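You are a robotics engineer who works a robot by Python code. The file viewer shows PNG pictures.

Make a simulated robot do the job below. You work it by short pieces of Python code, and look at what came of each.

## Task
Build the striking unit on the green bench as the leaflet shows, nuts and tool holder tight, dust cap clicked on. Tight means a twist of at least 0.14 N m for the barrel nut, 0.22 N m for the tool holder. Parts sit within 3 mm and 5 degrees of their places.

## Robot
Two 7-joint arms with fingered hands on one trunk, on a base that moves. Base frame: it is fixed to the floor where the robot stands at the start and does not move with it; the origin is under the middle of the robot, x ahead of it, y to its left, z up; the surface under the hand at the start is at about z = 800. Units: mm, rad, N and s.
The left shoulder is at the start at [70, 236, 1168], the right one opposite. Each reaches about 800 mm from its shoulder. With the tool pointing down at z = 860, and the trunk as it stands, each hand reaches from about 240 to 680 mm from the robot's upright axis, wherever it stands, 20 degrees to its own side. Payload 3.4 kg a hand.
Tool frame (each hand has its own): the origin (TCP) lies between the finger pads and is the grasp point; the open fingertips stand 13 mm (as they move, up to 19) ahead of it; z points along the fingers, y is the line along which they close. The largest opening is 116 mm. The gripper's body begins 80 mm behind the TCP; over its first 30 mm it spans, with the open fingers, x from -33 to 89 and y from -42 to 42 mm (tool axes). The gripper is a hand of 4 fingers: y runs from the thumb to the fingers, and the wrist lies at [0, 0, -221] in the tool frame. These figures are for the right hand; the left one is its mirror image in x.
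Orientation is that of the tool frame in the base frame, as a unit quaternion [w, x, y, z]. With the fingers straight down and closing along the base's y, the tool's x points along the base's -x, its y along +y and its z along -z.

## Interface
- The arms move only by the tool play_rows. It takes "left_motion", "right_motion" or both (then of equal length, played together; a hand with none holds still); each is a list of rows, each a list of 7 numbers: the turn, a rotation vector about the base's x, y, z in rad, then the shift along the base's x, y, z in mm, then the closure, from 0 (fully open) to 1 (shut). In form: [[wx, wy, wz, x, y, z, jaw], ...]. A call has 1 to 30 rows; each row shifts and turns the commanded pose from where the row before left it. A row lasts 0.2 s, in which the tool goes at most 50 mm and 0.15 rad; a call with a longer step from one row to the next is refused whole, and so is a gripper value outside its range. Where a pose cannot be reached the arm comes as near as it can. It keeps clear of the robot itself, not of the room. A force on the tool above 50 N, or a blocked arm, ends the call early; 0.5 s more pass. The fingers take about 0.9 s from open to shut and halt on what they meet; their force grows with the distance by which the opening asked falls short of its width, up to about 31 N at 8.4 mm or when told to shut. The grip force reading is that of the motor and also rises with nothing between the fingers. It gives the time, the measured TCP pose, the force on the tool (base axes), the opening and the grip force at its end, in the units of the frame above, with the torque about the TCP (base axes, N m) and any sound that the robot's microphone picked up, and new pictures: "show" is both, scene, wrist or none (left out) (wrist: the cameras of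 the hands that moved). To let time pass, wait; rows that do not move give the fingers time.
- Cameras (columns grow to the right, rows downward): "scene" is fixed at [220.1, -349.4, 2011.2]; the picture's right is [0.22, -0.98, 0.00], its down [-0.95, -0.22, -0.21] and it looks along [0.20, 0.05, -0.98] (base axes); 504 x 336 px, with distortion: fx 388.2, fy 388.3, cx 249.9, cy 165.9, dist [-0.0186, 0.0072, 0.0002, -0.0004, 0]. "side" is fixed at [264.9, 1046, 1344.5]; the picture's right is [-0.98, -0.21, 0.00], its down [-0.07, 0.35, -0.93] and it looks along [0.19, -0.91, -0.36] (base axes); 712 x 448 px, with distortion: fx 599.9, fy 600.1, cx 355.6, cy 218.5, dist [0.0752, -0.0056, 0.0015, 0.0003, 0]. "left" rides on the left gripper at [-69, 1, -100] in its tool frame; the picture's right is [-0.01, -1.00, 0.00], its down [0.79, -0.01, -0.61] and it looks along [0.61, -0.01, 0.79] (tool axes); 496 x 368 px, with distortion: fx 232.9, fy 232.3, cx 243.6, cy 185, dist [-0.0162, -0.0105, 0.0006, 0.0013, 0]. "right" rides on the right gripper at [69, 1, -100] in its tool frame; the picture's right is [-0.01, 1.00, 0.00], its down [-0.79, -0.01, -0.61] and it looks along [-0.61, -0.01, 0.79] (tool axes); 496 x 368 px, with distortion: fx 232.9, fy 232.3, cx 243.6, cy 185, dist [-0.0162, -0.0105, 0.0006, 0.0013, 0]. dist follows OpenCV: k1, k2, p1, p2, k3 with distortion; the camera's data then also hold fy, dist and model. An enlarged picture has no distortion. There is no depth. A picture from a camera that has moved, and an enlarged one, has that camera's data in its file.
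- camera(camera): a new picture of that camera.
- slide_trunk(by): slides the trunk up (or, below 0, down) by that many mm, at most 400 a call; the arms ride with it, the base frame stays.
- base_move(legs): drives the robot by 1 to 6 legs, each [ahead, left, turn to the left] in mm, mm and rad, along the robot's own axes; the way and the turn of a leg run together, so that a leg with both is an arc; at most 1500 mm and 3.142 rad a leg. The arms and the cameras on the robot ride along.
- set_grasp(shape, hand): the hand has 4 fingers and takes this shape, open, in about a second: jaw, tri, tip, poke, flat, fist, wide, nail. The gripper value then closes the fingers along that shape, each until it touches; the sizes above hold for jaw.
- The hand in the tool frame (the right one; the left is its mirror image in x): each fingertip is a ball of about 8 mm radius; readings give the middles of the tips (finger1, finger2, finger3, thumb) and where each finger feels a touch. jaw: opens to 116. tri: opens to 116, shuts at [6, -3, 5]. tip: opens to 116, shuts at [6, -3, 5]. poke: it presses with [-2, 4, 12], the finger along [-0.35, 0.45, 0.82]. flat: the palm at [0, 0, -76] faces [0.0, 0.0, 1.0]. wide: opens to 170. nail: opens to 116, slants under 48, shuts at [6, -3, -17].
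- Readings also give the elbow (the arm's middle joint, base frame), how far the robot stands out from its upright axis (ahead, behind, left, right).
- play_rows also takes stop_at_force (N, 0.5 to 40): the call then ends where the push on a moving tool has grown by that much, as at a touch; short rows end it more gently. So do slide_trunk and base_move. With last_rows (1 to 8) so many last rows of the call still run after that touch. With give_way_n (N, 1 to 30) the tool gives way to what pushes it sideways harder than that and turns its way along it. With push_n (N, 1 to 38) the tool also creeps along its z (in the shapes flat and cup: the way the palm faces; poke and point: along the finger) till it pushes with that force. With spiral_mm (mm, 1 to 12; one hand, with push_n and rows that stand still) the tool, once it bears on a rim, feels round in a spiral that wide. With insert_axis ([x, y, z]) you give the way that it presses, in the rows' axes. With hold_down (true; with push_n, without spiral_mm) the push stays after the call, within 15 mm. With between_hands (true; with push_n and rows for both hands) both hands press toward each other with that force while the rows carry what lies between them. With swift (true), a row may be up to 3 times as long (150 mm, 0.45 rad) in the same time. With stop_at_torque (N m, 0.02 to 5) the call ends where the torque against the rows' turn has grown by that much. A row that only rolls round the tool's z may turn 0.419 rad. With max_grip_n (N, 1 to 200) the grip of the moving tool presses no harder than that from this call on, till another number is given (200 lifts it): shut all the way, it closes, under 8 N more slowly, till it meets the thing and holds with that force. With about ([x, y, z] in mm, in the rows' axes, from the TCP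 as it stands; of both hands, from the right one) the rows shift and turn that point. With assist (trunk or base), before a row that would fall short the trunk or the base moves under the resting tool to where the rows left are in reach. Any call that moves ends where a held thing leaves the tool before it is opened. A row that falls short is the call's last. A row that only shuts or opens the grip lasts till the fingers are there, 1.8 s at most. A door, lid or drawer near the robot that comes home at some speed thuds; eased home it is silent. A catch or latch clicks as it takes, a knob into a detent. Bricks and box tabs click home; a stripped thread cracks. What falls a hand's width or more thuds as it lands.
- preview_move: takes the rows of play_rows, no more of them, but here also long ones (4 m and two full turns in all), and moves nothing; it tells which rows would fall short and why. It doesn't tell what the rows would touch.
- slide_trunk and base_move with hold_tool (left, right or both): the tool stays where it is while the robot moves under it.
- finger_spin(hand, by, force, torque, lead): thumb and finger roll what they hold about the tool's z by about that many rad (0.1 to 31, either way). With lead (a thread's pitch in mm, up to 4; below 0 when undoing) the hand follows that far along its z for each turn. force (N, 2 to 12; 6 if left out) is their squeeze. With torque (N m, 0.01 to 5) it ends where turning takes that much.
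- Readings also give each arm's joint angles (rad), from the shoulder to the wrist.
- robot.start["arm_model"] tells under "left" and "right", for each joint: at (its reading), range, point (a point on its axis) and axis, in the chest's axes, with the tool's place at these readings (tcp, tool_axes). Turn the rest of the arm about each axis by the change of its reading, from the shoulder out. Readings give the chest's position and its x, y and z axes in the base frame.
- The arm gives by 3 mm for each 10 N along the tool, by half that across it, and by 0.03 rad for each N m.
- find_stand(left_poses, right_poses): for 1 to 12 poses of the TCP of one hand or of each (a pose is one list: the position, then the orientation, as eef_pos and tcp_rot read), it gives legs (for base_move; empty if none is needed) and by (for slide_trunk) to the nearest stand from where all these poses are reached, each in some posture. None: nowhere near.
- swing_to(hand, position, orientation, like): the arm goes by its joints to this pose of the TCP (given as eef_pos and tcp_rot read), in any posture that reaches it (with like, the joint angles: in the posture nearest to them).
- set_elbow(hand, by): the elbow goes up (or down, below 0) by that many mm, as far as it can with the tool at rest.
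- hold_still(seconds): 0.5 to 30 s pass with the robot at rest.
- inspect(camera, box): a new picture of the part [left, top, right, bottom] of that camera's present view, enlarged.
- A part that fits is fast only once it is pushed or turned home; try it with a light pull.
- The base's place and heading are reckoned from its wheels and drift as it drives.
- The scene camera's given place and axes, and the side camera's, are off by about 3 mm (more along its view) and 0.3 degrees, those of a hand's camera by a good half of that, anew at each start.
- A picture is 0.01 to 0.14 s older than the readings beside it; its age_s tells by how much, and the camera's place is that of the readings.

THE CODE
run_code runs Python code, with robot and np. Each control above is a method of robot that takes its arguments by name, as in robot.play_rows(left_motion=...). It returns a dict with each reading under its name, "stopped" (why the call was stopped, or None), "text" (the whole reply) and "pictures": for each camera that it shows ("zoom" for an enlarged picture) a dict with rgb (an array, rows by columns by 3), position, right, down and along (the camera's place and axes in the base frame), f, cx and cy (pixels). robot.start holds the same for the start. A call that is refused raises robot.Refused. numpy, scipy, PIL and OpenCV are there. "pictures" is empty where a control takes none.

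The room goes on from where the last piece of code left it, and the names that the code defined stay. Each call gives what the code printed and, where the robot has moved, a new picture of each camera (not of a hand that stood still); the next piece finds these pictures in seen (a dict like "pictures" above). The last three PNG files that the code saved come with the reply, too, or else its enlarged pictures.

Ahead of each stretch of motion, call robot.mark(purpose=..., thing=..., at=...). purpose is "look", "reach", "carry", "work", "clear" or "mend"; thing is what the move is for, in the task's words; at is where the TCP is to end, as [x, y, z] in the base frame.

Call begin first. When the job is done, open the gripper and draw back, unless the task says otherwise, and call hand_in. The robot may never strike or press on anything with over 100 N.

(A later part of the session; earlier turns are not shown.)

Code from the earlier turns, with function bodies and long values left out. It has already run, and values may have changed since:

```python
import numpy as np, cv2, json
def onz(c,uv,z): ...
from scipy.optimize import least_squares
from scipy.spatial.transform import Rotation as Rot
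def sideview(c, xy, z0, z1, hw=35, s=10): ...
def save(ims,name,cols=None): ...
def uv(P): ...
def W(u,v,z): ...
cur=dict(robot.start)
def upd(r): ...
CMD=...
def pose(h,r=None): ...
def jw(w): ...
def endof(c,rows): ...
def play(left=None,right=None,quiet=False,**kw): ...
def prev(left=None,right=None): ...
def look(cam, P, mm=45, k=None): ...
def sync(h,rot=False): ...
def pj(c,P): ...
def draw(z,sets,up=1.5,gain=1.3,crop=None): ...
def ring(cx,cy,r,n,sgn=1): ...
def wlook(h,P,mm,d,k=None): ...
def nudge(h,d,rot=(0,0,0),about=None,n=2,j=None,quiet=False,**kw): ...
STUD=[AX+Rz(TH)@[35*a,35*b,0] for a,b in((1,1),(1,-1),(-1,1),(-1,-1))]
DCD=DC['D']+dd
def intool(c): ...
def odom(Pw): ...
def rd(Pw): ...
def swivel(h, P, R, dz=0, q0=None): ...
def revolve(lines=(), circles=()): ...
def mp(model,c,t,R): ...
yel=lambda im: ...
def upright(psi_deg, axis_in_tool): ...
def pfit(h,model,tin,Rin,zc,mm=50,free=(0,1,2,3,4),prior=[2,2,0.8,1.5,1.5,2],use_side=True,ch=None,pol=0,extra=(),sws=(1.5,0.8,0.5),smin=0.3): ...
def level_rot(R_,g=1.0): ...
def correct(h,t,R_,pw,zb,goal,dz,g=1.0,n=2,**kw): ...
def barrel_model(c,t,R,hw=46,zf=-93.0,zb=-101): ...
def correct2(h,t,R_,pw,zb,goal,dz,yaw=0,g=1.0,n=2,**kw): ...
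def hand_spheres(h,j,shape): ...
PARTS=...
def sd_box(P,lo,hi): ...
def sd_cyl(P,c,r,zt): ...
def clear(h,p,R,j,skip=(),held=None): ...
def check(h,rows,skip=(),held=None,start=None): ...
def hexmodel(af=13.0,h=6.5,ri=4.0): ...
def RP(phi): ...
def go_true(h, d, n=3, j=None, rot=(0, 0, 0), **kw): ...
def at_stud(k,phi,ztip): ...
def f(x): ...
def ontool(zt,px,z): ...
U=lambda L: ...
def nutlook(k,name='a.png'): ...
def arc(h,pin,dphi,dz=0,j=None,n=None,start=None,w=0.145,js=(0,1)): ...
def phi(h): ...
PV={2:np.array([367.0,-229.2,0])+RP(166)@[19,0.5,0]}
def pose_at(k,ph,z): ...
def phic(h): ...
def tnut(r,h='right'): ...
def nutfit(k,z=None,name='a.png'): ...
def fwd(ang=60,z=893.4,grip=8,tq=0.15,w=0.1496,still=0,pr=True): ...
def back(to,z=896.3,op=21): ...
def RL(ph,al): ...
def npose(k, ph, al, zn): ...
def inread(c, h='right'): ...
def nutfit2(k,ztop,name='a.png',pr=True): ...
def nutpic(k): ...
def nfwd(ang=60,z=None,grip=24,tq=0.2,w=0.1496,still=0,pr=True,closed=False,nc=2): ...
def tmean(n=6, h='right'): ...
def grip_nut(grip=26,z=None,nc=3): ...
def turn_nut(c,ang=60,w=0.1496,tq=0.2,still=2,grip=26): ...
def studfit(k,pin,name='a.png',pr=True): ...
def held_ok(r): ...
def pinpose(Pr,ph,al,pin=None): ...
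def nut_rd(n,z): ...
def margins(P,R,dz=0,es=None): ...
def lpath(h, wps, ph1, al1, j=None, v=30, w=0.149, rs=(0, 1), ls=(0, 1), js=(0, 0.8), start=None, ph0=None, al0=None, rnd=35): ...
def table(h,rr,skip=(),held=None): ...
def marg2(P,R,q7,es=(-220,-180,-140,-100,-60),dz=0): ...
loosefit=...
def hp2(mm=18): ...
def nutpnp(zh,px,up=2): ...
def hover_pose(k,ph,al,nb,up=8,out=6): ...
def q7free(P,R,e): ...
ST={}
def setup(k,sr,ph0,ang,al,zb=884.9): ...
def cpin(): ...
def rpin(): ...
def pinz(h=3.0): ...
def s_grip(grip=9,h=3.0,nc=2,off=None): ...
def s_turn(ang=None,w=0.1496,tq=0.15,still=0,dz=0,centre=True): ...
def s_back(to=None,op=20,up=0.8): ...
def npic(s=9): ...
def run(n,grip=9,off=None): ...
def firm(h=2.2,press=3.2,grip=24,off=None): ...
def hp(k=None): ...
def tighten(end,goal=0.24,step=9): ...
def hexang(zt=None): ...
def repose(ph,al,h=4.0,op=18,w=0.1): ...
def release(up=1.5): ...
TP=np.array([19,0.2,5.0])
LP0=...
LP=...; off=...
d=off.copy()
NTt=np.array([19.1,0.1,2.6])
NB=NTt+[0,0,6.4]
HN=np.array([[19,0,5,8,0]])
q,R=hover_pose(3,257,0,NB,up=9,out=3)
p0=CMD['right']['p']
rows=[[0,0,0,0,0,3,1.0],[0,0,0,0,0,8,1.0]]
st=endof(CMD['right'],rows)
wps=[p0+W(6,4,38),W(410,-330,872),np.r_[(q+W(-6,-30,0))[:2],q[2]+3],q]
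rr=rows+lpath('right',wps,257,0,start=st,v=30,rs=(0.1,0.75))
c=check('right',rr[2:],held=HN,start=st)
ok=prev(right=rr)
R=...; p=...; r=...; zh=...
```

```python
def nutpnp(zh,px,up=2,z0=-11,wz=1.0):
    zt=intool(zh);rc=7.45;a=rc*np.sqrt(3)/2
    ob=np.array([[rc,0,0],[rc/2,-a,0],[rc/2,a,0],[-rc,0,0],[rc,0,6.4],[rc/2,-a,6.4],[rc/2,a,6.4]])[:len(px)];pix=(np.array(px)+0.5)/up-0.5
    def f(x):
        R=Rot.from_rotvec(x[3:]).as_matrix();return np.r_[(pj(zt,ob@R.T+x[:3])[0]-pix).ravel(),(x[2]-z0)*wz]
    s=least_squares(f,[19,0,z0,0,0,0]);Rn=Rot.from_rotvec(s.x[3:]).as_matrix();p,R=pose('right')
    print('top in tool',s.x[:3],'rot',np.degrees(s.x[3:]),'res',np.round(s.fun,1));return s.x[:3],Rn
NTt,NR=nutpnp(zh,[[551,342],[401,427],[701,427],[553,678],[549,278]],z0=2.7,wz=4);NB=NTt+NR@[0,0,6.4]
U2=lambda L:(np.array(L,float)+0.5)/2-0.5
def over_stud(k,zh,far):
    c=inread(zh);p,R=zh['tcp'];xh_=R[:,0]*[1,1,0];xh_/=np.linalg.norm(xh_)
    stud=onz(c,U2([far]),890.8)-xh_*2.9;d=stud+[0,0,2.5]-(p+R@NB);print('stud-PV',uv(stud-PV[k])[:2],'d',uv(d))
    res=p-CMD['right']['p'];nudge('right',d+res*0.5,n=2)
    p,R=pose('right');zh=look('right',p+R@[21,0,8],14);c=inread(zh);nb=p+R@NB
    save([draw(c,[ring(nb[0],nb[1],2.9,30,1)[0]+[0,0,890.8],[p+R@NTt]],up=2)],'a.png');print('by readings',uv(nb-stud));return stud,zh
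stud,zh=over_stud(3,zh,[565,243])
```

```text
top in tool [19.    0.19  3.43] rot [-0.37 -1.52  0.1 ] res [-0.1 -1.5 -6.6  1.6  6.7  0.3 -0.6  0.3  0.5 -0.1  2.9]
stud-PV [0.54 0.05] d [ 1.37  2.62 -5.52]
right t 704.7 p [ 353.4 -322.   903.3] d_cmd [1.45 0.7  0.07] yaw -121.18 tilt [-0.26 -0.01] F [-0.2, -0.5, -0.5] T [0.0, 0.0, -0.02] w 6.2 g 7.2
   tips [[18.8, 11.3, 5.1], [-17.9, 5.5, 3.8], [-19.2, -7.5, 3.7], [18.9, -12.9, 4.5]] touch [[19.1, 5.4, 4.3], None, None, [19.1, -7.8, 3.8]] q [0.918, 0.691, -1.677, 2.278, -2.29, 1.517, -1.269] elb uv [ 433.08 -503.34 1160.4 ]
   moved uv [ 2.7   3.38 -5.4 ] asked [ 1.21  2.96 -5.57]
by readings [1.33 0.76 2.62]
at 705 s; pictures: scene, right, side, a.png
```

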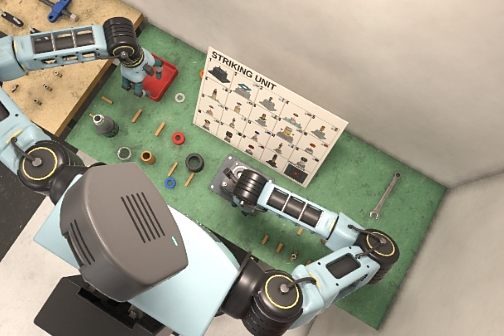

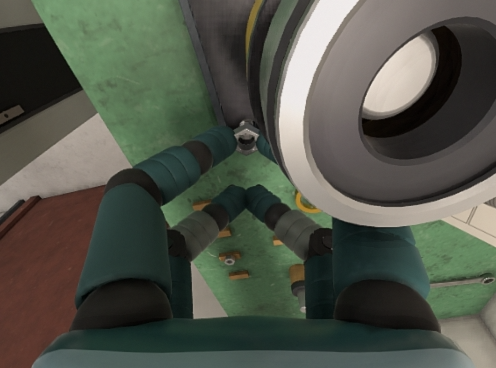

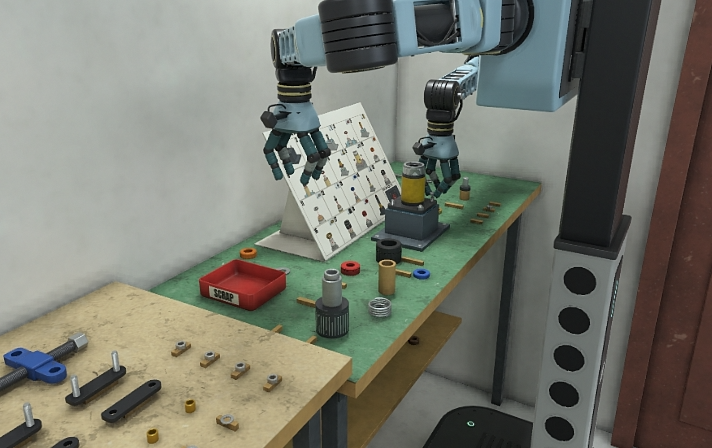

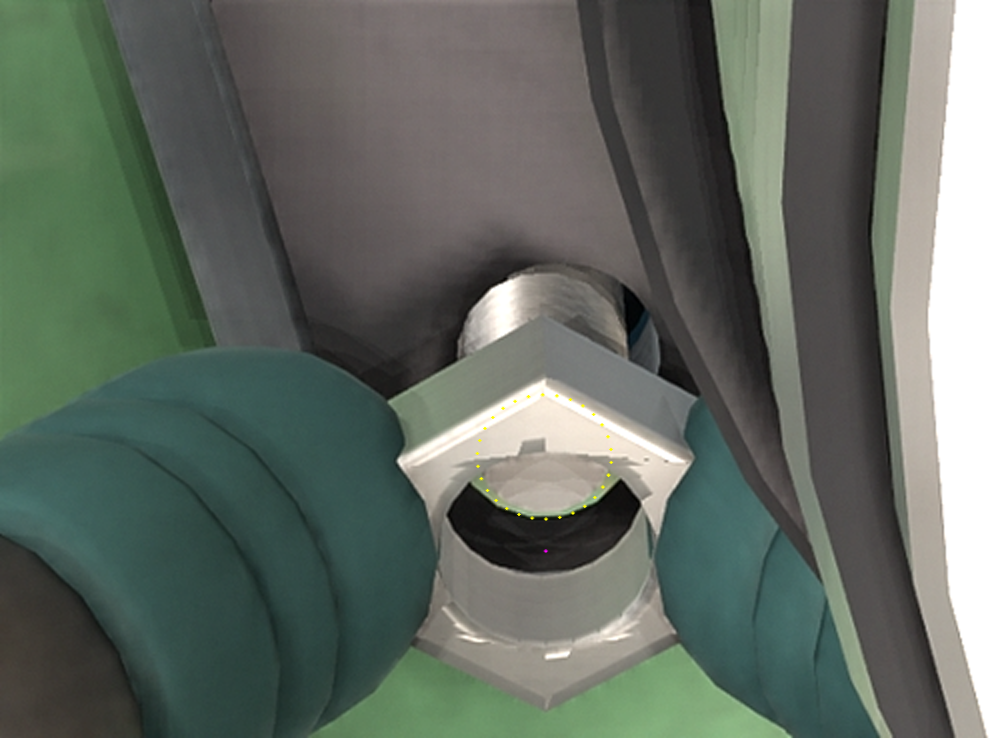

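```python
p,R=pose('right');d=R@[0.5,0,0];dz=894.9-p[2]
rows=[[0,0,0,float(d[0]),float(d[1]),-1.0,1.0]]+[[0,0,0,0,0,float((dz+1)/5),1.0]]*5
r=play(right=rows,stop_at_force=2.5)
if r['stopped']: sync('right')
p,R=pose('right');zh=look('right',p+R@[21,0,8],14);ims=[zh['rgb']]
sr3=p+R@[19,0.1,5];print('sr-PV',uv(sr3-PV[3])[:2])
if p[2]<897:
    robot.mark(purpose='work',thing='screw the third barrel nut down',at=[float(a) for a in pinpose(np.r_[sr3[:2],884],225,16)[0]])
    r=play(right=arc('right',[19,0.1,4],-32),stop_at_torque=0.15)
    c0=CMD['right']
    for al in(21,18,15):
        q,R=pinpose(np.r_[sr3[:2],884],257,al);rr=lpath('right',[q],257,al,v=20)
        rr+=arc('right',LP,-60,start=endof(c0,rr),w=0.1496);rr+=arc('right',LP,60,start=endof(c0,rr),w=0.1496)
        print(al,robot.preview_move(right_motion=rr)['text'].split('\n')[0][:200])
save(ims,'a.png')
```

```text
right t 706.4 p [ 352.1 -321.5  892.8] d_cmd [-0.11  0.77 -2.03] yaw -121.18 tilt [-0.26 -0.01] F [1.7, -1.3, -0.7] T [0.0, 0.0, -0.06] w 5.6 g 6.9
   tips [[20.0, 9.9, 4.2], [-18.8, 3.8, 2.6], [-19.0, -6.5, 4.3], [19.4, -11.5, 4.4]] touch [[18.1, 5.5, 4.3], None, None, [18.4, -6.1, 4.0]] q [0.904, 0.688, -1.693, 2.253, -2.314, 1.496, -1.274] elb uv [ 430.06 -501.79 1157.1 ]
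sr-PV [0.4  1.09]
right t 707.8 p [ 344.4 -314.2  893.8] d_cmd [-0.67  0.4  -1.03] yaw -153.04 tilt [-0.14  0.08] F [1.7, -2.7, -0.7] T [-0.01, 0.01, -0.02] w 5.4 g 6.8
   tips [[19.2, 11.3, 4.5], [-18.8, 3.8, 2.6], [-19.0, -6.5, 4.3], [19.4, -11.5, 4.4]] touch [[17.7, 7.0, 3.6], None, None, [19.4, -5.7, 4.6]] q [0.785, 0.674, -1.607, 2.267, -2.379, 1.567, -0.74] elb uv [ 414.66 -496.33 1138.5 ]
21 every row is in reach
18 every row is in reach
15 every row is in reach
at 708 s; pictures: scene, right, side, a.png
```

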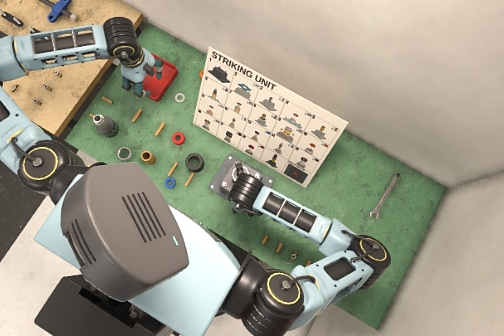

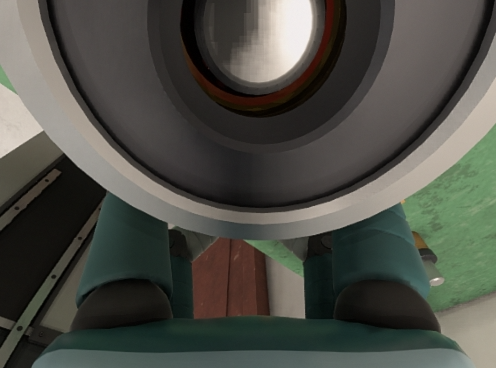

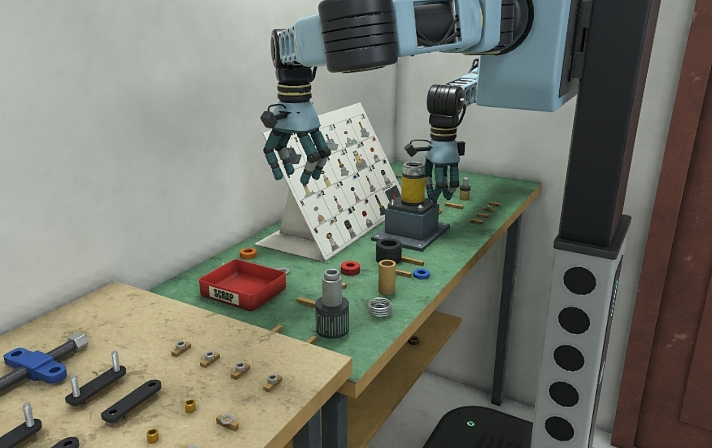

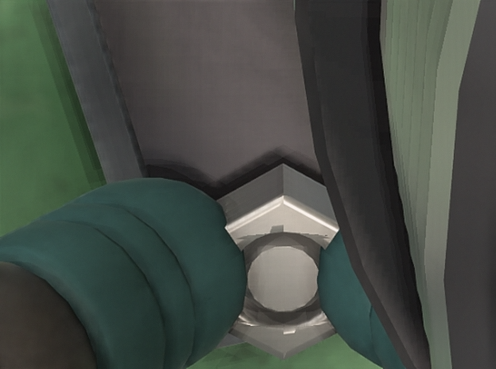

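```python
def to_nails(k,sr,ph0,al=20):
    c0=CMD['right'];cen={2:135,1:315,3:225,0:45}[k]
    rows=[[0,0,0,0,0,4.5,jw(22)]];rows+=arc('right',TP,(cen-phic('right')+180)%360-180,dz=3,start=endof(c0,rows),w=0.149)
    play(right=rows,quiet=True)
    upd(robot.set_grasp(shape='nail',hand='right'));CMD['right']['j']=0.0
    play(right=[[0,0,0,0,0,0,jw(22)]],quiet=True);print('tips',cur['right_fingertips'],'pin',uv(cpin()-sr))
    return repose(ph0,al,h=3.8,op=20,w=0.12)
r=play(right=arc('right',[19,0.1,4],-28),stop_at_torque=0.15,quiet=True);print(r['stopped'],r['right_wrist_force'],phi('right'))
PIN=LP.copy();setup(3,sr3+W(0.3,-0.5,0),257,60,20,zb=885.3);ST['turned']=60
r=to_nails(3,ST['sr'],257)
if r: ph,off,im=hexang();save([im],'a.png')
```

```text
None [1.4, -2.3, -1.9] 196.7388183768813
tips [[18.7, 18.8, -17.1], [-19.4, 19.2, -18.1], [-19.1, -19.3, -17.6], [19.2, -19.0, -16.6]] pin [-0.19 -0.11 24.38]
preview: ['every row is in reach']
repose F [0.1, 1.1, 0.2] h 7.4
flats at phi 20.8 (mod 60), hand 256.8 -> 4.0 q 0.70 stud-pinch [0.56 0.24] stud-sr [0.04 0.73] {'n': 40, 'med': 0.17, 'inl': 1.0}
at 716 s; pictures: scene, right, side, a.png
```

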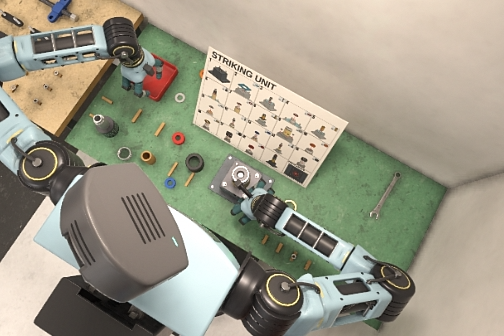

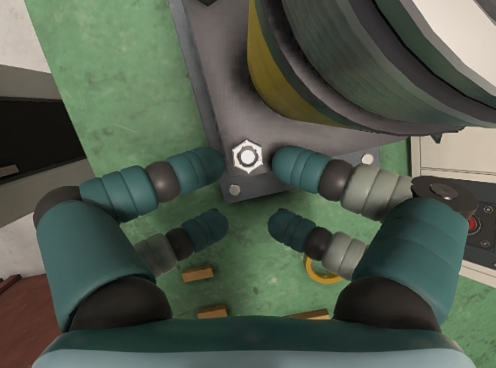

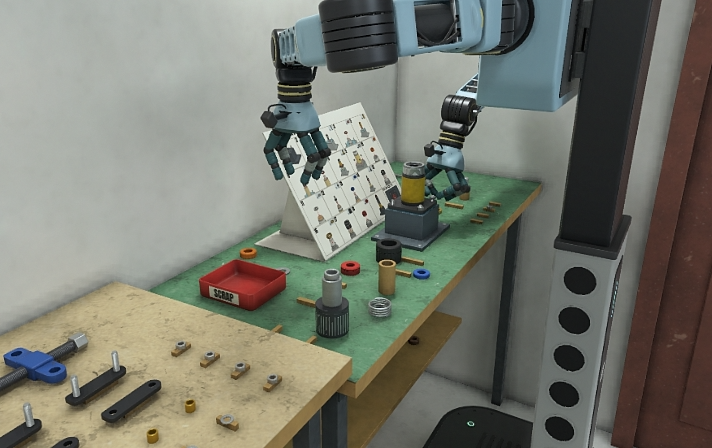

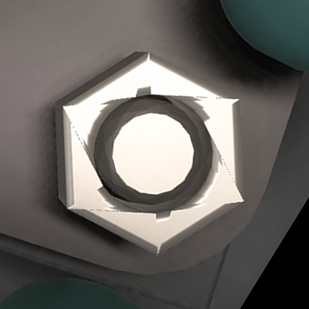

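```python
import io,contextlib
def quiet_hex():
    with contextlib.redirect_stdout(io.StringIO()): return hexang()
def run2(upto,nmax,ph,off,grip=9):
    ims=[]
    for i in range(nmax):
        if ST['turned']+55>upto: break
        dl=(ph-phi('right')+30)%60-30;t0=ST['turned']
        s_grip(grip,off=off if np.linalg.norm(off)<3.5 else None);r=s_turn(60+float(np.clip(dl,-6,4)))
        if r['stopped'] or abs(r['right_wrist_force'][2])>9 or tnut(r)>0.11 or 'reach' in r['text'] : print('break',[l for l in r['text'].split('\n') if 'reach' in l]);ims.append(npic());ph=None;break
        ok=s_back()
        ph2,off,im=quiet_hex();done=ST['turned']-t0;got=done+((ph-done-ph2)+45)%60-45;ST['turned']=t0+got;ph=ph2
        print('      nut went %.0f, flats %.0f off'%(got,(ph-phi('right')+30)%60-30),np.round(uv(off)[:2],1));ims.append(cv2.resize(im,(200,200)))
        if not ok: break
    return ims,ph,off
ST['sr']=ST['sr']+W(0,0.5,0)
ims,ph,off=run2(1410,6,ph,off);save(ims,'a.png',8)
```

```text
t 720.1 sum 124 pin [ 0.1 -0.4] h 4.7 F [0.8, -3.0, 4.1] Tn 0.032 g 9.2 gap 19.6 tz -18.6 -19.0  
      nut went 68, flats -4 off [-0.2 -0.3]
t 727.8 sum 184 pin [0.6 0.6] h 5.8 F [2.9, -4.4, 4.1] Tn -0.014 g 8.8 gap 20.4 tz -17.9 -18.8  
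      nut went 52, flats 4 off [-0.1 -0.2]
t 735.7 sum 244 pin [-0.   0.5] h 4.2 F [0.3, -1.7, 4.1] Tn 0.034 g 9.4 gap 19.6 tz -19.4 -17.8  
      nut went 68, flats -3 off [-0.3 -0.6]
t 742.6 sum 304 pin [0.3 0.6] h 5.0 F [-1.3, -3.2, 3.5] Tn -0.014 g 9.3 gap 20.1 tz -17.8 -18.5  
      nut went 53, flats 3 off [-0.4 -0.3]
t 750.5 sum 364 pin [-0.6 -2.5] h 4.0 F [-1.0, -2.6, 5.0] Tn 0.029 g 8.6 gap 18.1 tz -18.2 -18.4  
      nut went 66, flats -3 off [-0.4 -0.7]
t 758.6 sum 424 pin [ 0.1 -0.6] h 4.9 F [0.2, -1.6, 3.8] Tn -0.007 g 8.8 gap 21.1 tz -18.3 -18.6  
      nut went 54, flats 3 off [ 0.5 -0.5]
at 762 s; pictures: scene, side, a.png
```

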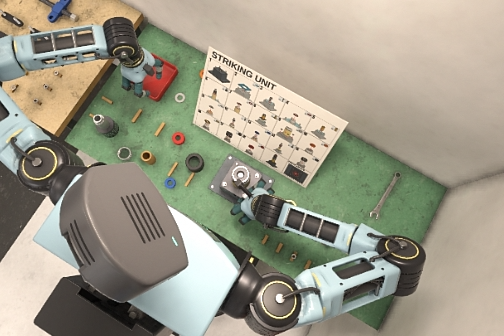

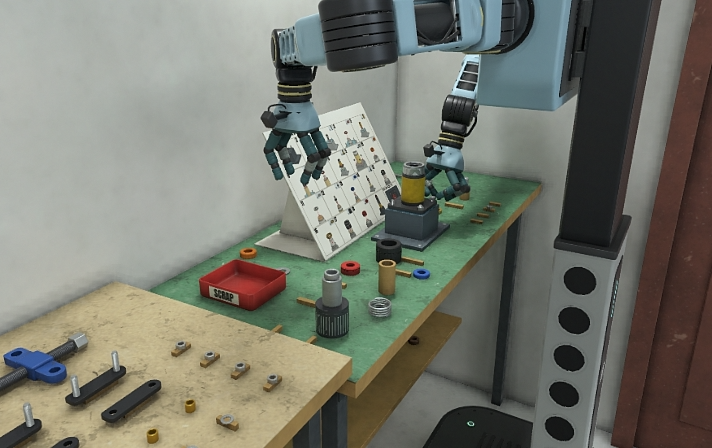

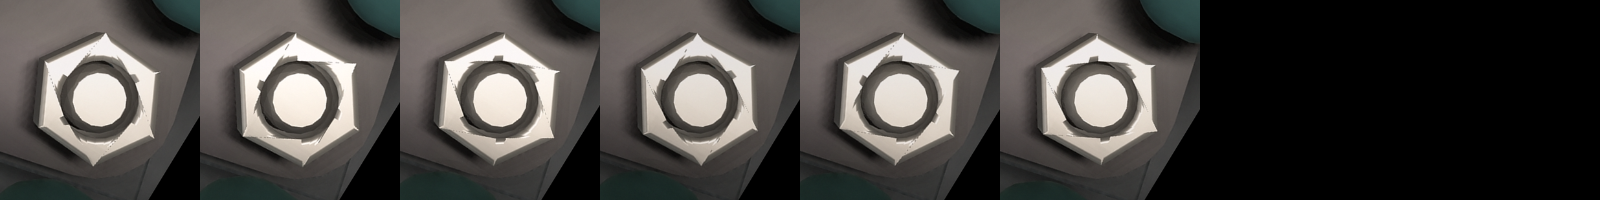

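```python
def run2(upto,nmax,ph,off,grip=9):
    ims=[]
    for i in range(nmax):
        if ST['turned']+55>upto: break
        t0=ST['turned'];dl=(ph-phi('right')+30)%60-30
        s_grip(grip,off=off if np.linalg.norm(off)<3.5 else None);r=s_turn(60)
        if r['stopped'] or abs(r['right_wrist_force'][2])>9 or tnut(r)>0.11 or 'out of reach' in r['text'] : print('break',[l for l in r['text'].split('\n') if 'reach' in l]);ims.append(npic());ph=None;break
        ok=s_back()
        ph2,off,im=quiet_hex();done=ST['turned']-t0;got=done+((ph-done-ph2)+45)%60-45;ST['turned']=t0+got;ph=ph2
        print('      nut went %.0f, flats %.0f off'%(got,(ph-phi('right')+30)%60-30),np.round(uv(off)[:2],1));ims.append(cv2.resize(im,(200,200)))
        if not ok or got<35: break
    return ims,ph,off
ST['sr']=ST['sr']+W(0,-0.5,0)
ims,ph,off=run2(1410,5,ph,off)
zl=look('left',rd(STUD[3]+[0,0,888]),12)['rgb'];zs=wlook('side',STUD[3]+[0,0,890],25,DCD)
save(ims,'a.png',8);save([np.clip(sideview(zs,STUD[3][:2],875,905,hw=20,s=14)*1.5,0,255).astype(np.uint8),npic(19),zl],'b.png')
```

```text
t 765.4 sum 481 pin [0.8 0.6] h 7.2 F [3.5, -1.9, 3.7] Tn 0.006 g 8.8 gap 19.9 tz -17.9 -18.0  
      nut went 63, flats -0 off [ 0.5 -0.2]
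t 772.5 sum 544 pin [-0.7  1.2] h 4.6 F [0.2, -1.5, 3.1] Tn 0.022 g 9.2 gap 20.2 tz -17.8 -18.6  
      nut went 59, flats 1 off [-0.5 -0.1]
t 779.7 sum 604 pin [ 0.7 -0.3] h 5.4 F [2.3, -2.0, 5.3] Tn -0.032 g 9.0 gap 20.2 tz -17.3 -18.6  
      nut went 60, flats 1 off [-0.2  0.4]
t 787.5 sum 663 pin [ 1.1 -0.5] h 4.2 F [1.3, -1.8, 7.0] Tn -0.004 g 8.6 gap 19.3 tz -17.8 -17.9  
      nut went 60, flats 1 off [ 0.1 -0.3]
t 795.3 sum 724 pin [-1.2 -0.4] h 5.2 F [1.7, -1.8, 6.9] Tn -0.005 g 9.0 gap 18.4 tz -18.4 -18.4  
      nut went 60, flats 0 off [-0.6 -0.7]
at 799 s; pictures: scene, side, a.png, b.png
```

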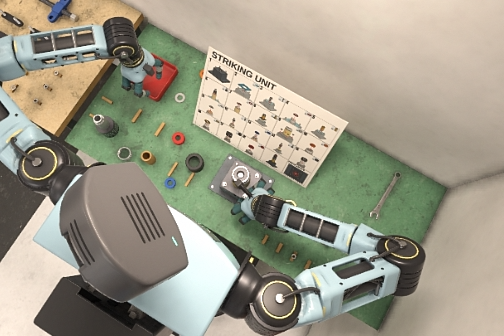

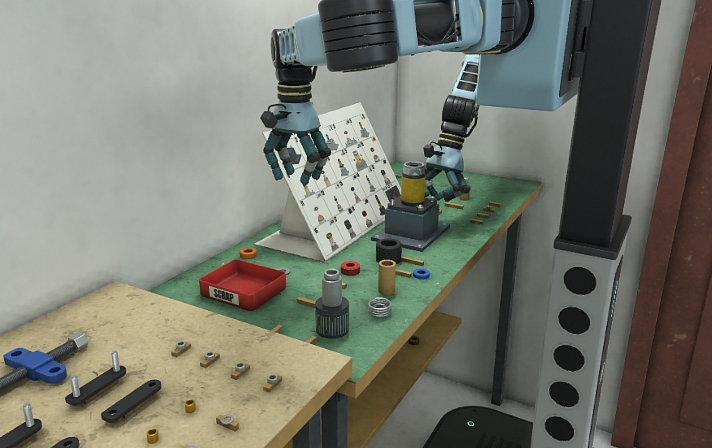

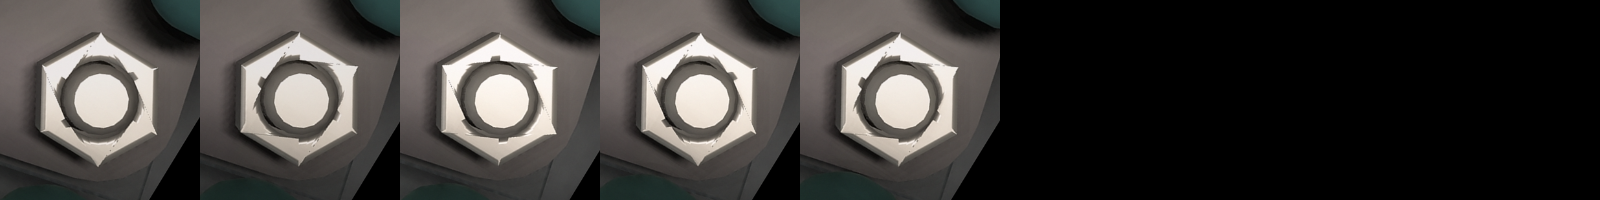

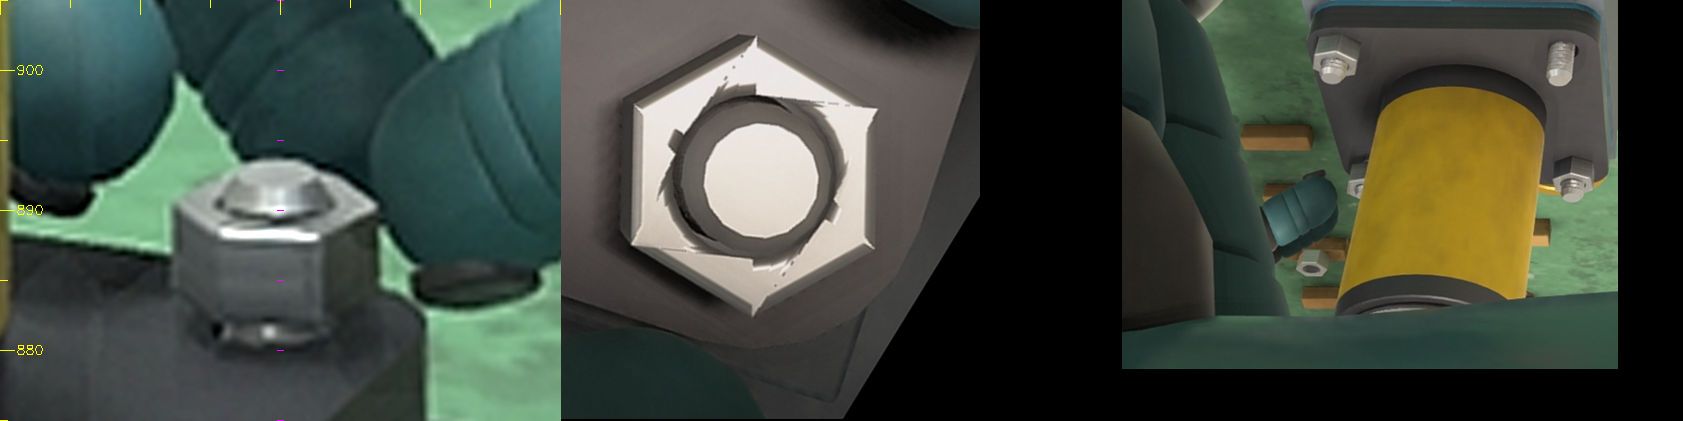

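```python
ims,ph,off=run2(1445,12,ph,off)
zs=wlook('side',STUD[3]+[0,0,890],25,DCD)
save(ims,'a.png',8);save([np.clip(sideview(zs,STUD[3][:2],875,905,hw=20,s=14)*1.5,0,255).astype(np.uint8),npic(19)],'b.png')
```

```text
t 803.0 sum 784 pin [ 0.9 -0.1] h 5.7 F [0.4, -2.0, 4.5] Tn 0.029 g 9.2 gap 20.1 tz -18.6 -18.1  
      nut went 60, flats 1 off [ 0.6 -0.1]
t 810.4 sum 843 pin [-0.6  1.3] h 4.5 F [1.4, -0.8, 4.3] Tn -0.009 g 9.5 gap 19.4 tz -18.7 -18.8  
      nut went 60, flats 0 off [ 0.4 -0.1]
t 817.8 sum 904 pin [ 0.1 -0.2] h 5.0 F [0.9, -2.4, 4.4] Tn 0.004 g 9.2 gap 19.4 tz -18.8 -18.0  
      nut went 59, flats 1 off [ 0.6 -0.6]
t 824.7 sum 963 pin [-0.1 -0. ] h 4.0 F [-0.4, -3.3, 4.7] Tn 0.018 g 8.8 gap 18.3 tz -19.6 -19.0  
      nut went 60, flats 1 off [ 0.6 -0.1]
t 832.2 sum 1023 pin [1.  0.6] h 3.6 F [1.6, -1.3, 4.2] Tn 0.008 g 8.9 gap 19.1 tz -19.2 -18.1  
      nut went 61, flats 0 off [ 0.6 -0.7]
t 839.9 sum 1084 pin [0.6 0.6] h 5.4 F [1.7, -3.9, 4.6] Tn 0.066 g 9.3 gap 20.9 tz -17.5 -18.1  
      nut went 60, flats 1 off [ 0.8 -0.6]
t 847.3 sum 1143 pin [ 0.8 -1.1] h 4.3 F [1.5, -3.0, 4.6] Tn 0.023 g 8.8 gap 18.2 tz -19.3 -19.1  
      nut went 60, flats 1 off [-0.1 -0.9]
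t 854.7 sum 1203 pin [1.2 0.2] h 5.2 F [1.4, -3.7, 8.1] Tn 0.033 g 9.0 gap 20.1 tz -17.6 -18.1  
      nut went 61, flats 0 off [ 0.3 -1.1]
t 862.1 sum 1264 pin [-0.1  0.6] h 4.2 F [1.4, -2.4, 3.6] Tn 0.044 g 9.2 gap 19.4 tz -17.2 -17.6  
      nut went 60, flats 1 off [ 0.1 -0.4]
t 869.8 sum 1323 pin [-0.1 -0.2] h 4.6 F [1.3, -3.0, 5.2] Tn 0.043 g 9.0 gap 19.5 tz -17.4 -19.3  
      nut went 60, flats 1 off [ 0.5 -0.6]
t 877.9 sum 1384 pin [1.2 0.1] h 5.2 F [1.2, -3.8, 4.2] Tn 0.045 g 9.4 gap 20.1 tz -17.6 -18.4  
      nut went 61, flats 0 off [ 0.2 -1.2]
t 885.4 sum 1444 pin [0.3 2.1] h 5.1 F [1.0, -1.8, 8.5] Tn -0.034 g 8.9 gap 19.2 tz -18.0 -18.2  
      nut went 60, flats 0 off [ 0.4 -1. ]
at 889 s; pictures: scene, right, side, a.png, b.png
```

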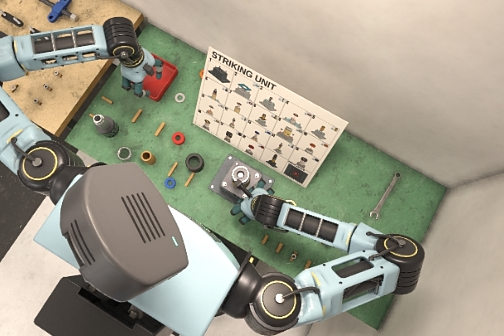

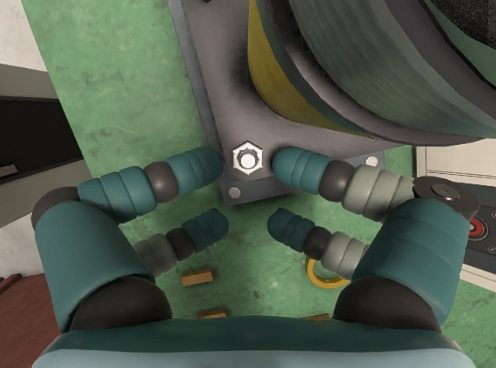

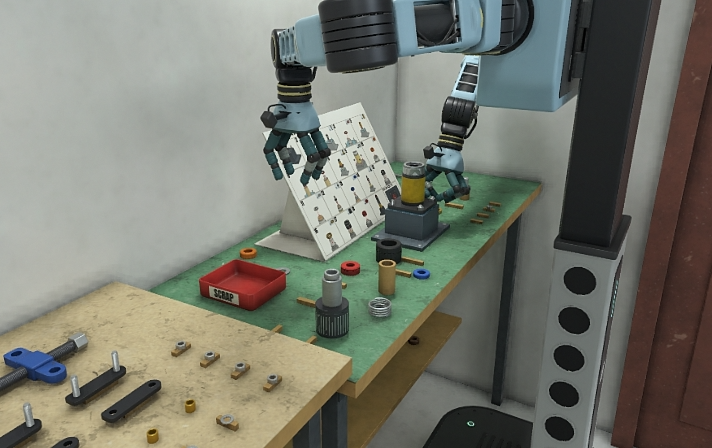

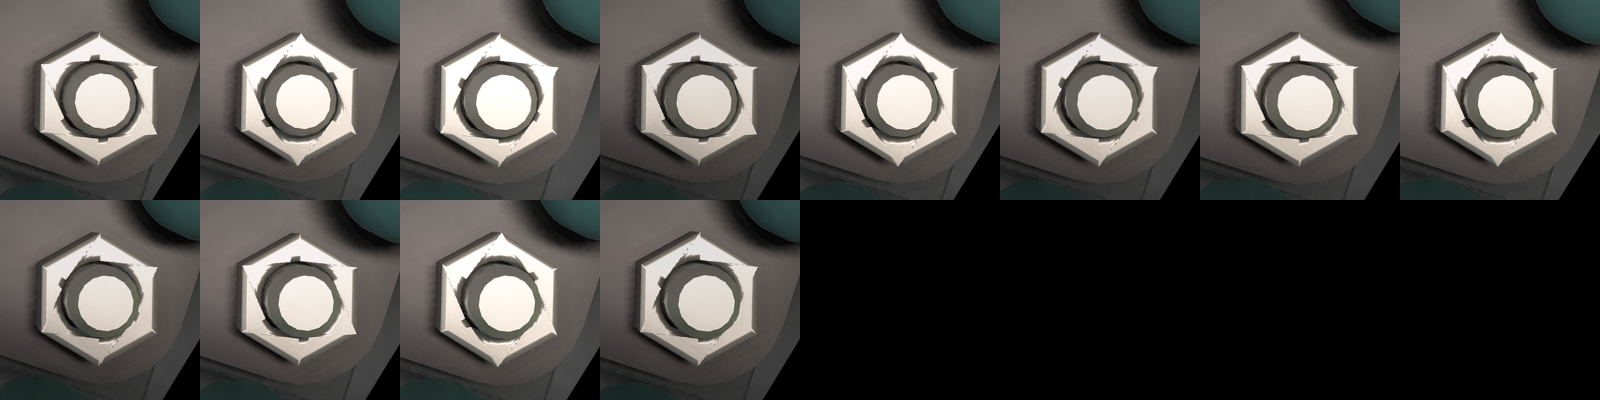

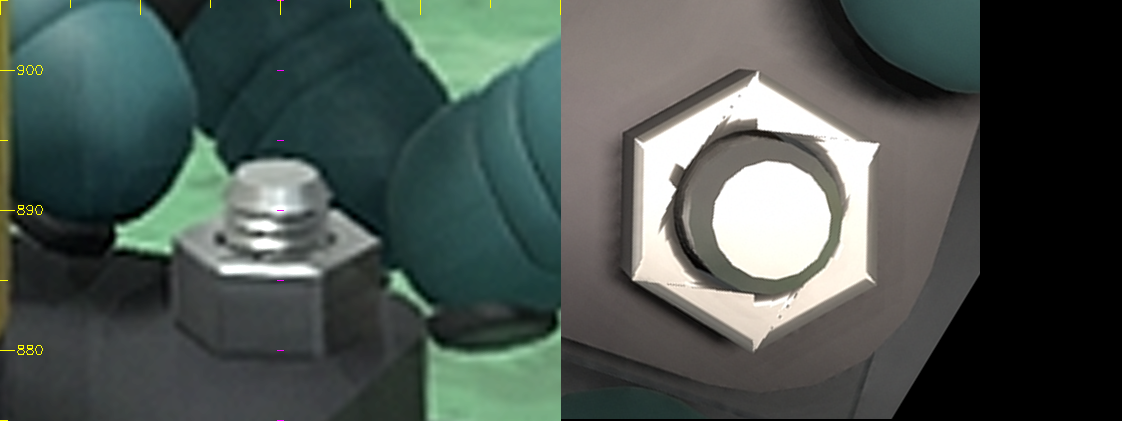

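```python
r=firm(h=2.4,off=off,press=3.8)
ims=[hp()]
if held_ok(r) and r['right_grasp_force']>10:
    ims,r=tighten(197,goal=0.25,step=12)
save(ims,'a.png',5)
```

```text
light: h 2.6 gap 19.8 [-0.3, -0.1, 1.1] 4.1
firm: h 1.3 gap 18.0 [2.7, 0.5, 5.7] 23.9 Tn -0.030 [[18.0, 6.1, -10.5], None, None, [18.6, -6.7, -11.3]]
t 894.2 sum 1456 pin [0.3 1.2] h 1.8 F [3.2, -2.7, 7.9] Tn 0.070 g 23.5 gap 18.0 tz -19.0 -18.5  
t 896.3 sum 1468 pin [0.9 1.6] h 1.2 F [3.3, -4.1, 11.0] Tn 0.016 g 24.4 gap 15.9 tz -19.1 -20.1
at 897 s; pictures: scene, right, side, a.png
```

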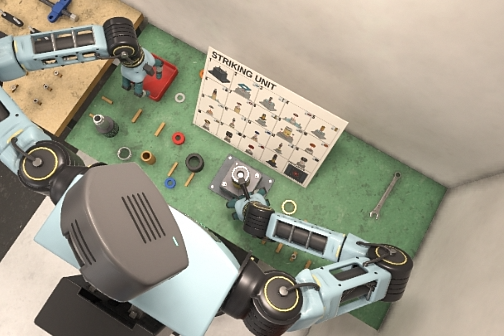

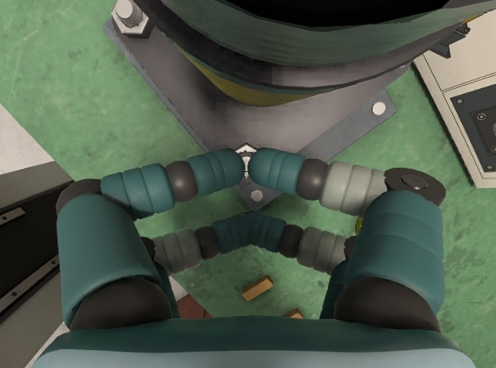

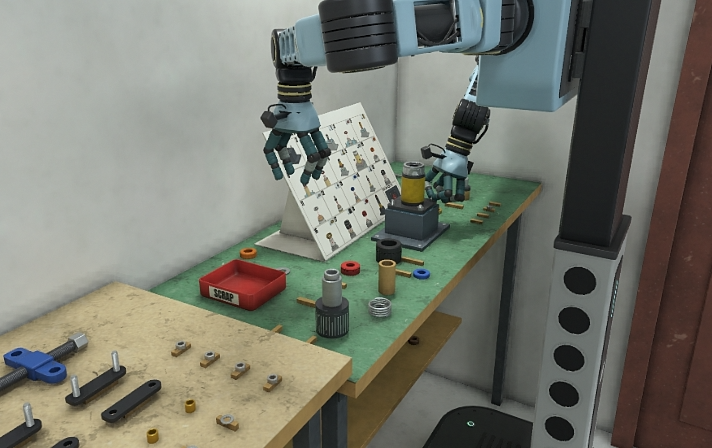

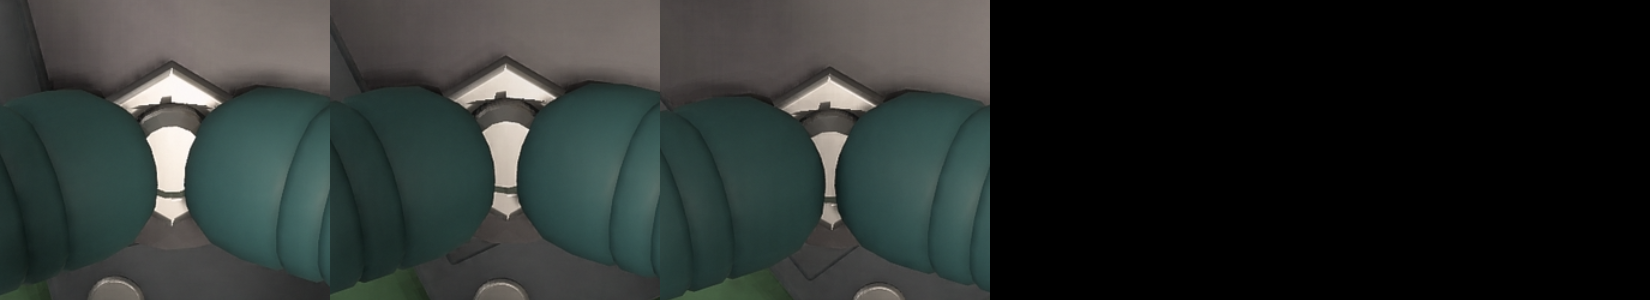

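```python
def held_ok(r): return abs(r['right_fingertips'][0][1]-r['right_fingertips'][3][1])>14.8
def tighten(end,goal=0.25,step=12,first=True):
    ims=[hp()];last=0;r=cur
    while (phic('right')-end+180)%360-180>2:
        a=min(step if last<0.13 else 6,(phic('right')-end+180)%360-180)
        if not first: ST['sr']=cpin()+np.r_[np.array(cur['right_wrist_force'][:2])*0.15,0]
        r=s_turn(a,w=0.07,tq=0.35,still=2);first=False;ims.append(hp());last=tnut(r)
        if r['stopped'] or last>goal or not held_ok(r): break
    return ims,r
SR0=ST['sr'].copy()
ims,r=tighten(195,first=False);save(ims,'a.png',5)
```

```text
t 903.0 sum 1480 pin [0.3 1.5] h 1.7 F [3.1, -2.3, 9.3] Tn 0.028 g 23.9 gap 15.9 tz -19.1 -20.1  
t 904.9 sum 1492 pin [1.3 0.5] h 1.2 F [2.5, -2.1, 10.2] Tn 0.007 g 24.4 gap 15.9 tz -19.1 -20.1  
t 906.3 sum 1504 pin [0.9 1. ] h 0.9 F [0.9, -2.9, 7.7] Tn 0.012 g 24.2 gap 15.9 tz -19.1 -20.1
at 906 s; pictures: scene, right, side, a.png
```

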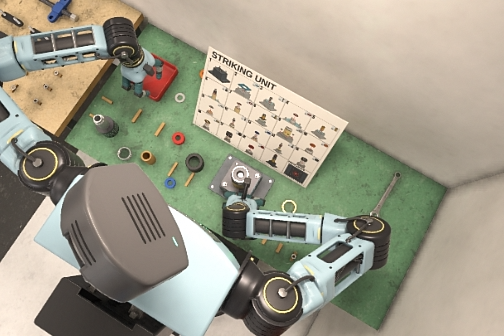

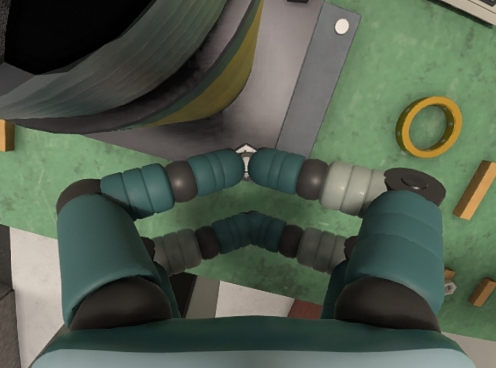

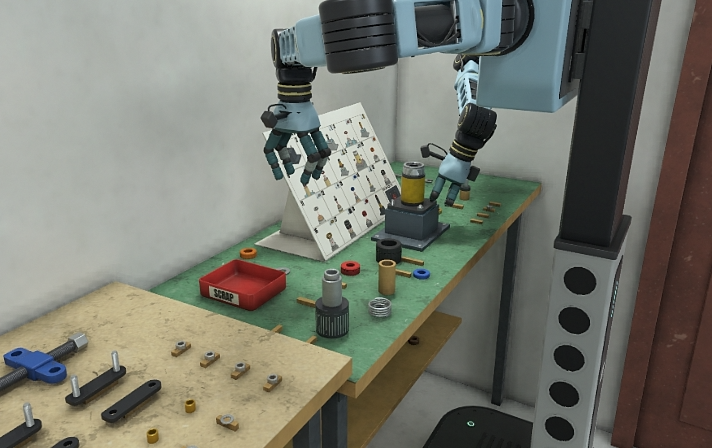

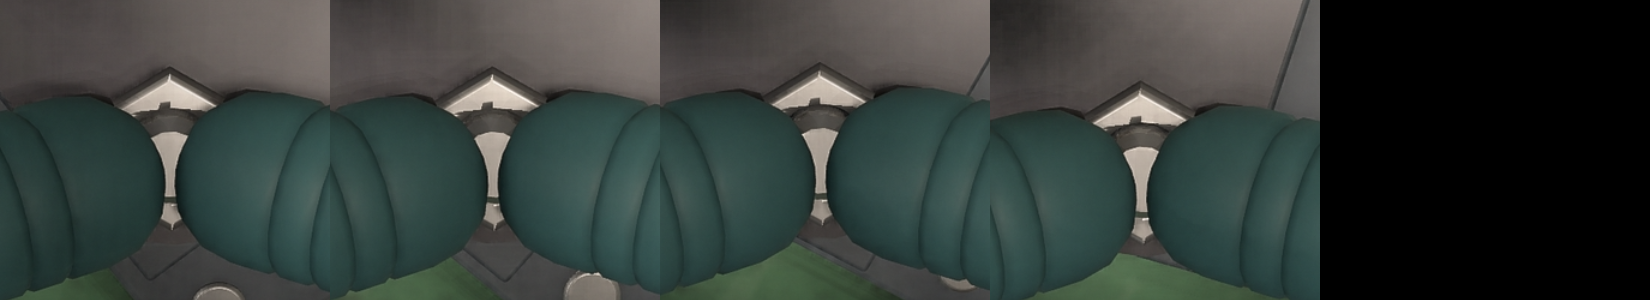

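```python
ST['sr']=SR0+W(0.3,-0.6,0)
def firm_stroke(end):
    s_back();ph,off,im=hexang()
    r=firm(h=2.6,off=off,press=3.4);ims=[hp()]
    if held_ok(r) and r['right_grasp_force']>10:
        ims,r=tighten(end,goal=0.25,step=12)
    save(ims,'a.png',5);return r
r=firm_stroke(195)
```

```text
flats at phi 17.8 (mod 60), hand 256.6 -> 1.3 q 0.73 stud-pinch [-0.69 -1.18] stud-sr [0.63 1.34] {'n': 40, 'med': 0.67, 'inl': 0.88}
light: h 1.6 gap 16.9 [-0.7, 1.6, 2.3] 3.6
firm: h 2.2 gap 16.1 [-0.9, 2.0, 8.5] 24.0 Tn -0.006 [[17.8, 7.1, -11.4], None, None, [18.8, -5.1, -12.5]]
t 913.0 sum 1516 pin [-0.4  2.6] h 0.5 F [-2.3, -1.8, 7.5] Tn 0.093 g 24.1 gap 16.2 tz -18.3 -19.9  
t 914.1 sum 1528 pin [-1.2  2.4] h 1.2 F [-0.6, 1.0, 6.5] Tn 0.163 g 24.3 gap 16.8 tz -18.8 -19.9  
t 915.0 sum 1534 pin [-0.2  1.8] h 0.8 F [0.4, 0.3, 8.0] Tn 0.169 g 23.7 gap 16.8 tz -18.8 -19.9  
t 916.0 sum 1540 pin [0.1 1.8] h 1.0 F [2.3, 0.4, 10.3] Tn 0.218 g 24.3 gap 16.8 tz -18.8 -19.9  
t 917.0 sum 1545 pin [-0.1  1.6] h 1.2 F [1.5, 1.0, 6.8] Tn 0.293 g 23.7 gap 16.8 tz -18.8 -19.9
at 917 s; pictures: scene, right, side, a.png
```

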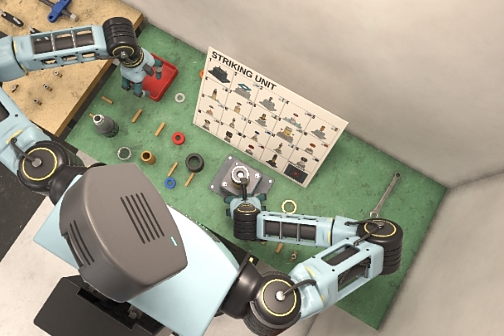

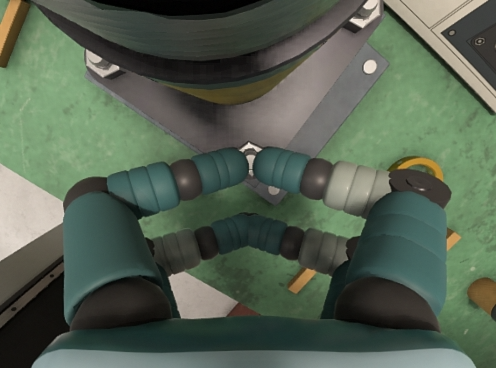

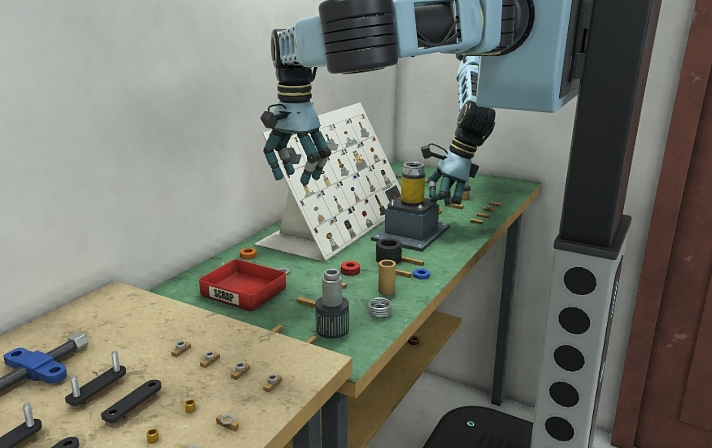

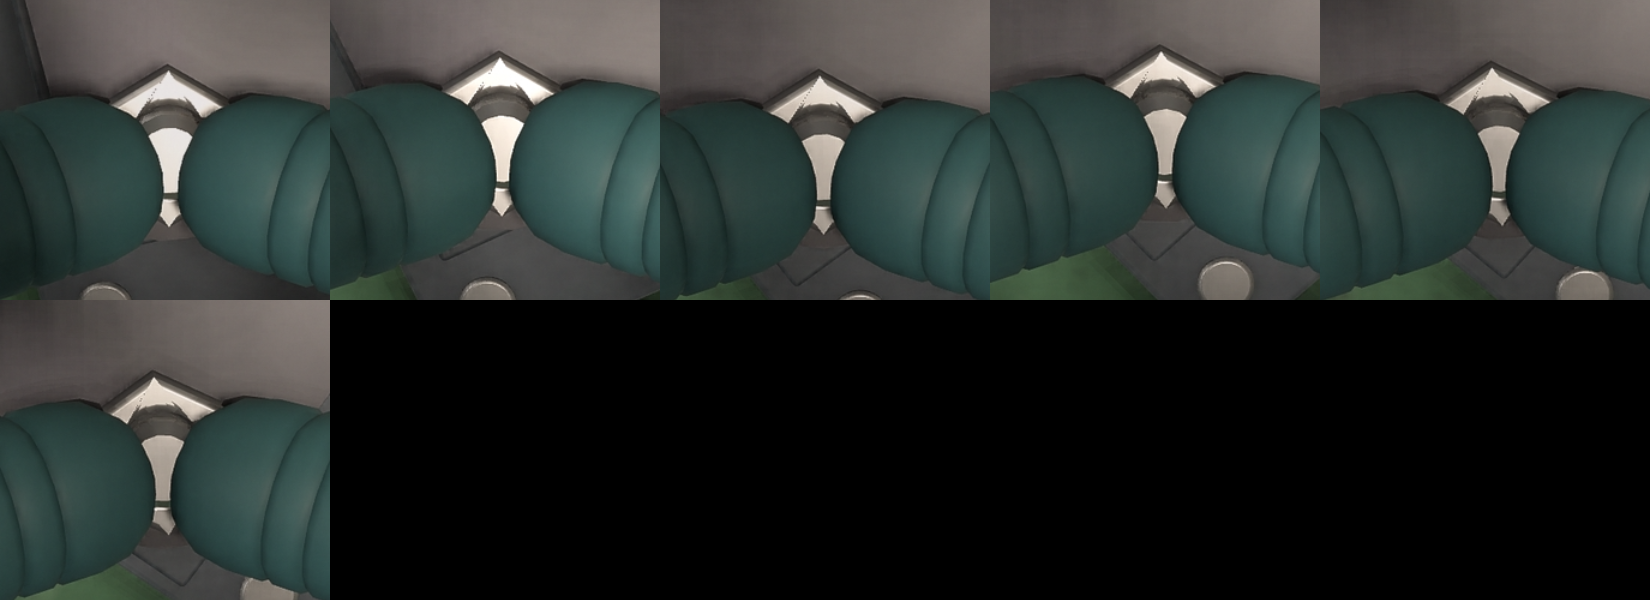

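```python
c0=CMD['right'];print(phic('right'),uv(c0['p']))
rows=[[0,0,0,0,0,4.5,jw(20)],[0,0,0]+[float(a) for a in -c0['R'][:,2]*11]+[jw(21)]];st=endof(c0,rows)
q,R=pinpose(nut_rd('n3',809.9+14),180,0,TP);mid=W(385,-285,862)
r1=rows+lpath('right',[st['p']+W(-22,-22,3),mid],195,3,start=st,v=30,rs=(0.25,1),ls=(0.1,0.9))
s1=dict(endof(c0,r1),j=0.0);r2=lpath('right',[W(352,-375,852),np.r_[q[:2],q[2]+12],q],180,0,j=jw(26),start=s1,v=30,js=(0,0.6),rs=(0,0.5),ls=(0,0.4))
a=check('right',r1[2:],start=st);cur['right_shape']='tip';b=check('right',[[0,0,0,0,0,0,0.0]]+r2,start=s1);cur['right_shape']='nail'
ok=prev(right=r1+r2+[[0,0,0,0,0,-14,jw(23)]])
if ok and min(a[0],b[0])>6:
    robot.mark(purpose='clear',thing='third barrel nut',at=[float(x) for x in mid]);r=play(right=r1,quiet=True)
    robot.mark(purpose='reach',thing='fourth barrel nut',at=[float(x) for x in q+[0,0,-14]])
    upd(robot.set_grasp(shape='tip',hand='right'));CMD['right']['j']=0.0
    r=play(right=r2)
    LP=TP.copy();t,off=loosefit('n3');LP=LP0
```

```text
214.99999999999997 [ 426.6  -189.69  863.6 ]
right 6 rows; nearest [('studs', (11.3, 1)), ('base', (13.2, 1)), ('tower', (22.7, 1)), ('bench', (70.1, 6))] wrist dist 254 265
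right 7 rows; nearest [('n3', (8.7, 7)), ('bench', (16.1, 7)), ('base', (33.2, 1)), ('studs', (49.8, 1))] wrist dist 253 274
preview: ['every row is in reach']
right t 921.9 p [ 206.6 -479.5  828.3] d_cmd [-0.56  1.84 -0.6 ] yaw 161.81 tilt [0.24 0.08] F [0.1, 0.6, 0.7] T [-0.02, -0.03, 0.04] w 27.1 g 0.0
   tips [[19.7, 19.8, 4.3], [-19.3, 20.4, 3.5], [-19.2, -19.8, 4.3], [19.6, -19.5, 4.8]] touch None q [0.897, 1.433, -2.142, 2.374, -2.733, 0.934, -0.162] elb uv [ 286.31 -620.1  1252.5 ]
nut-pinch uv [ -0.04  -1.95 -10.37] yaw -0.36474259913259743 {'n': 61, 'med': 1.2, 'inl': 0.49}
at 922 s; pictures: scene, right, side, a.png
```

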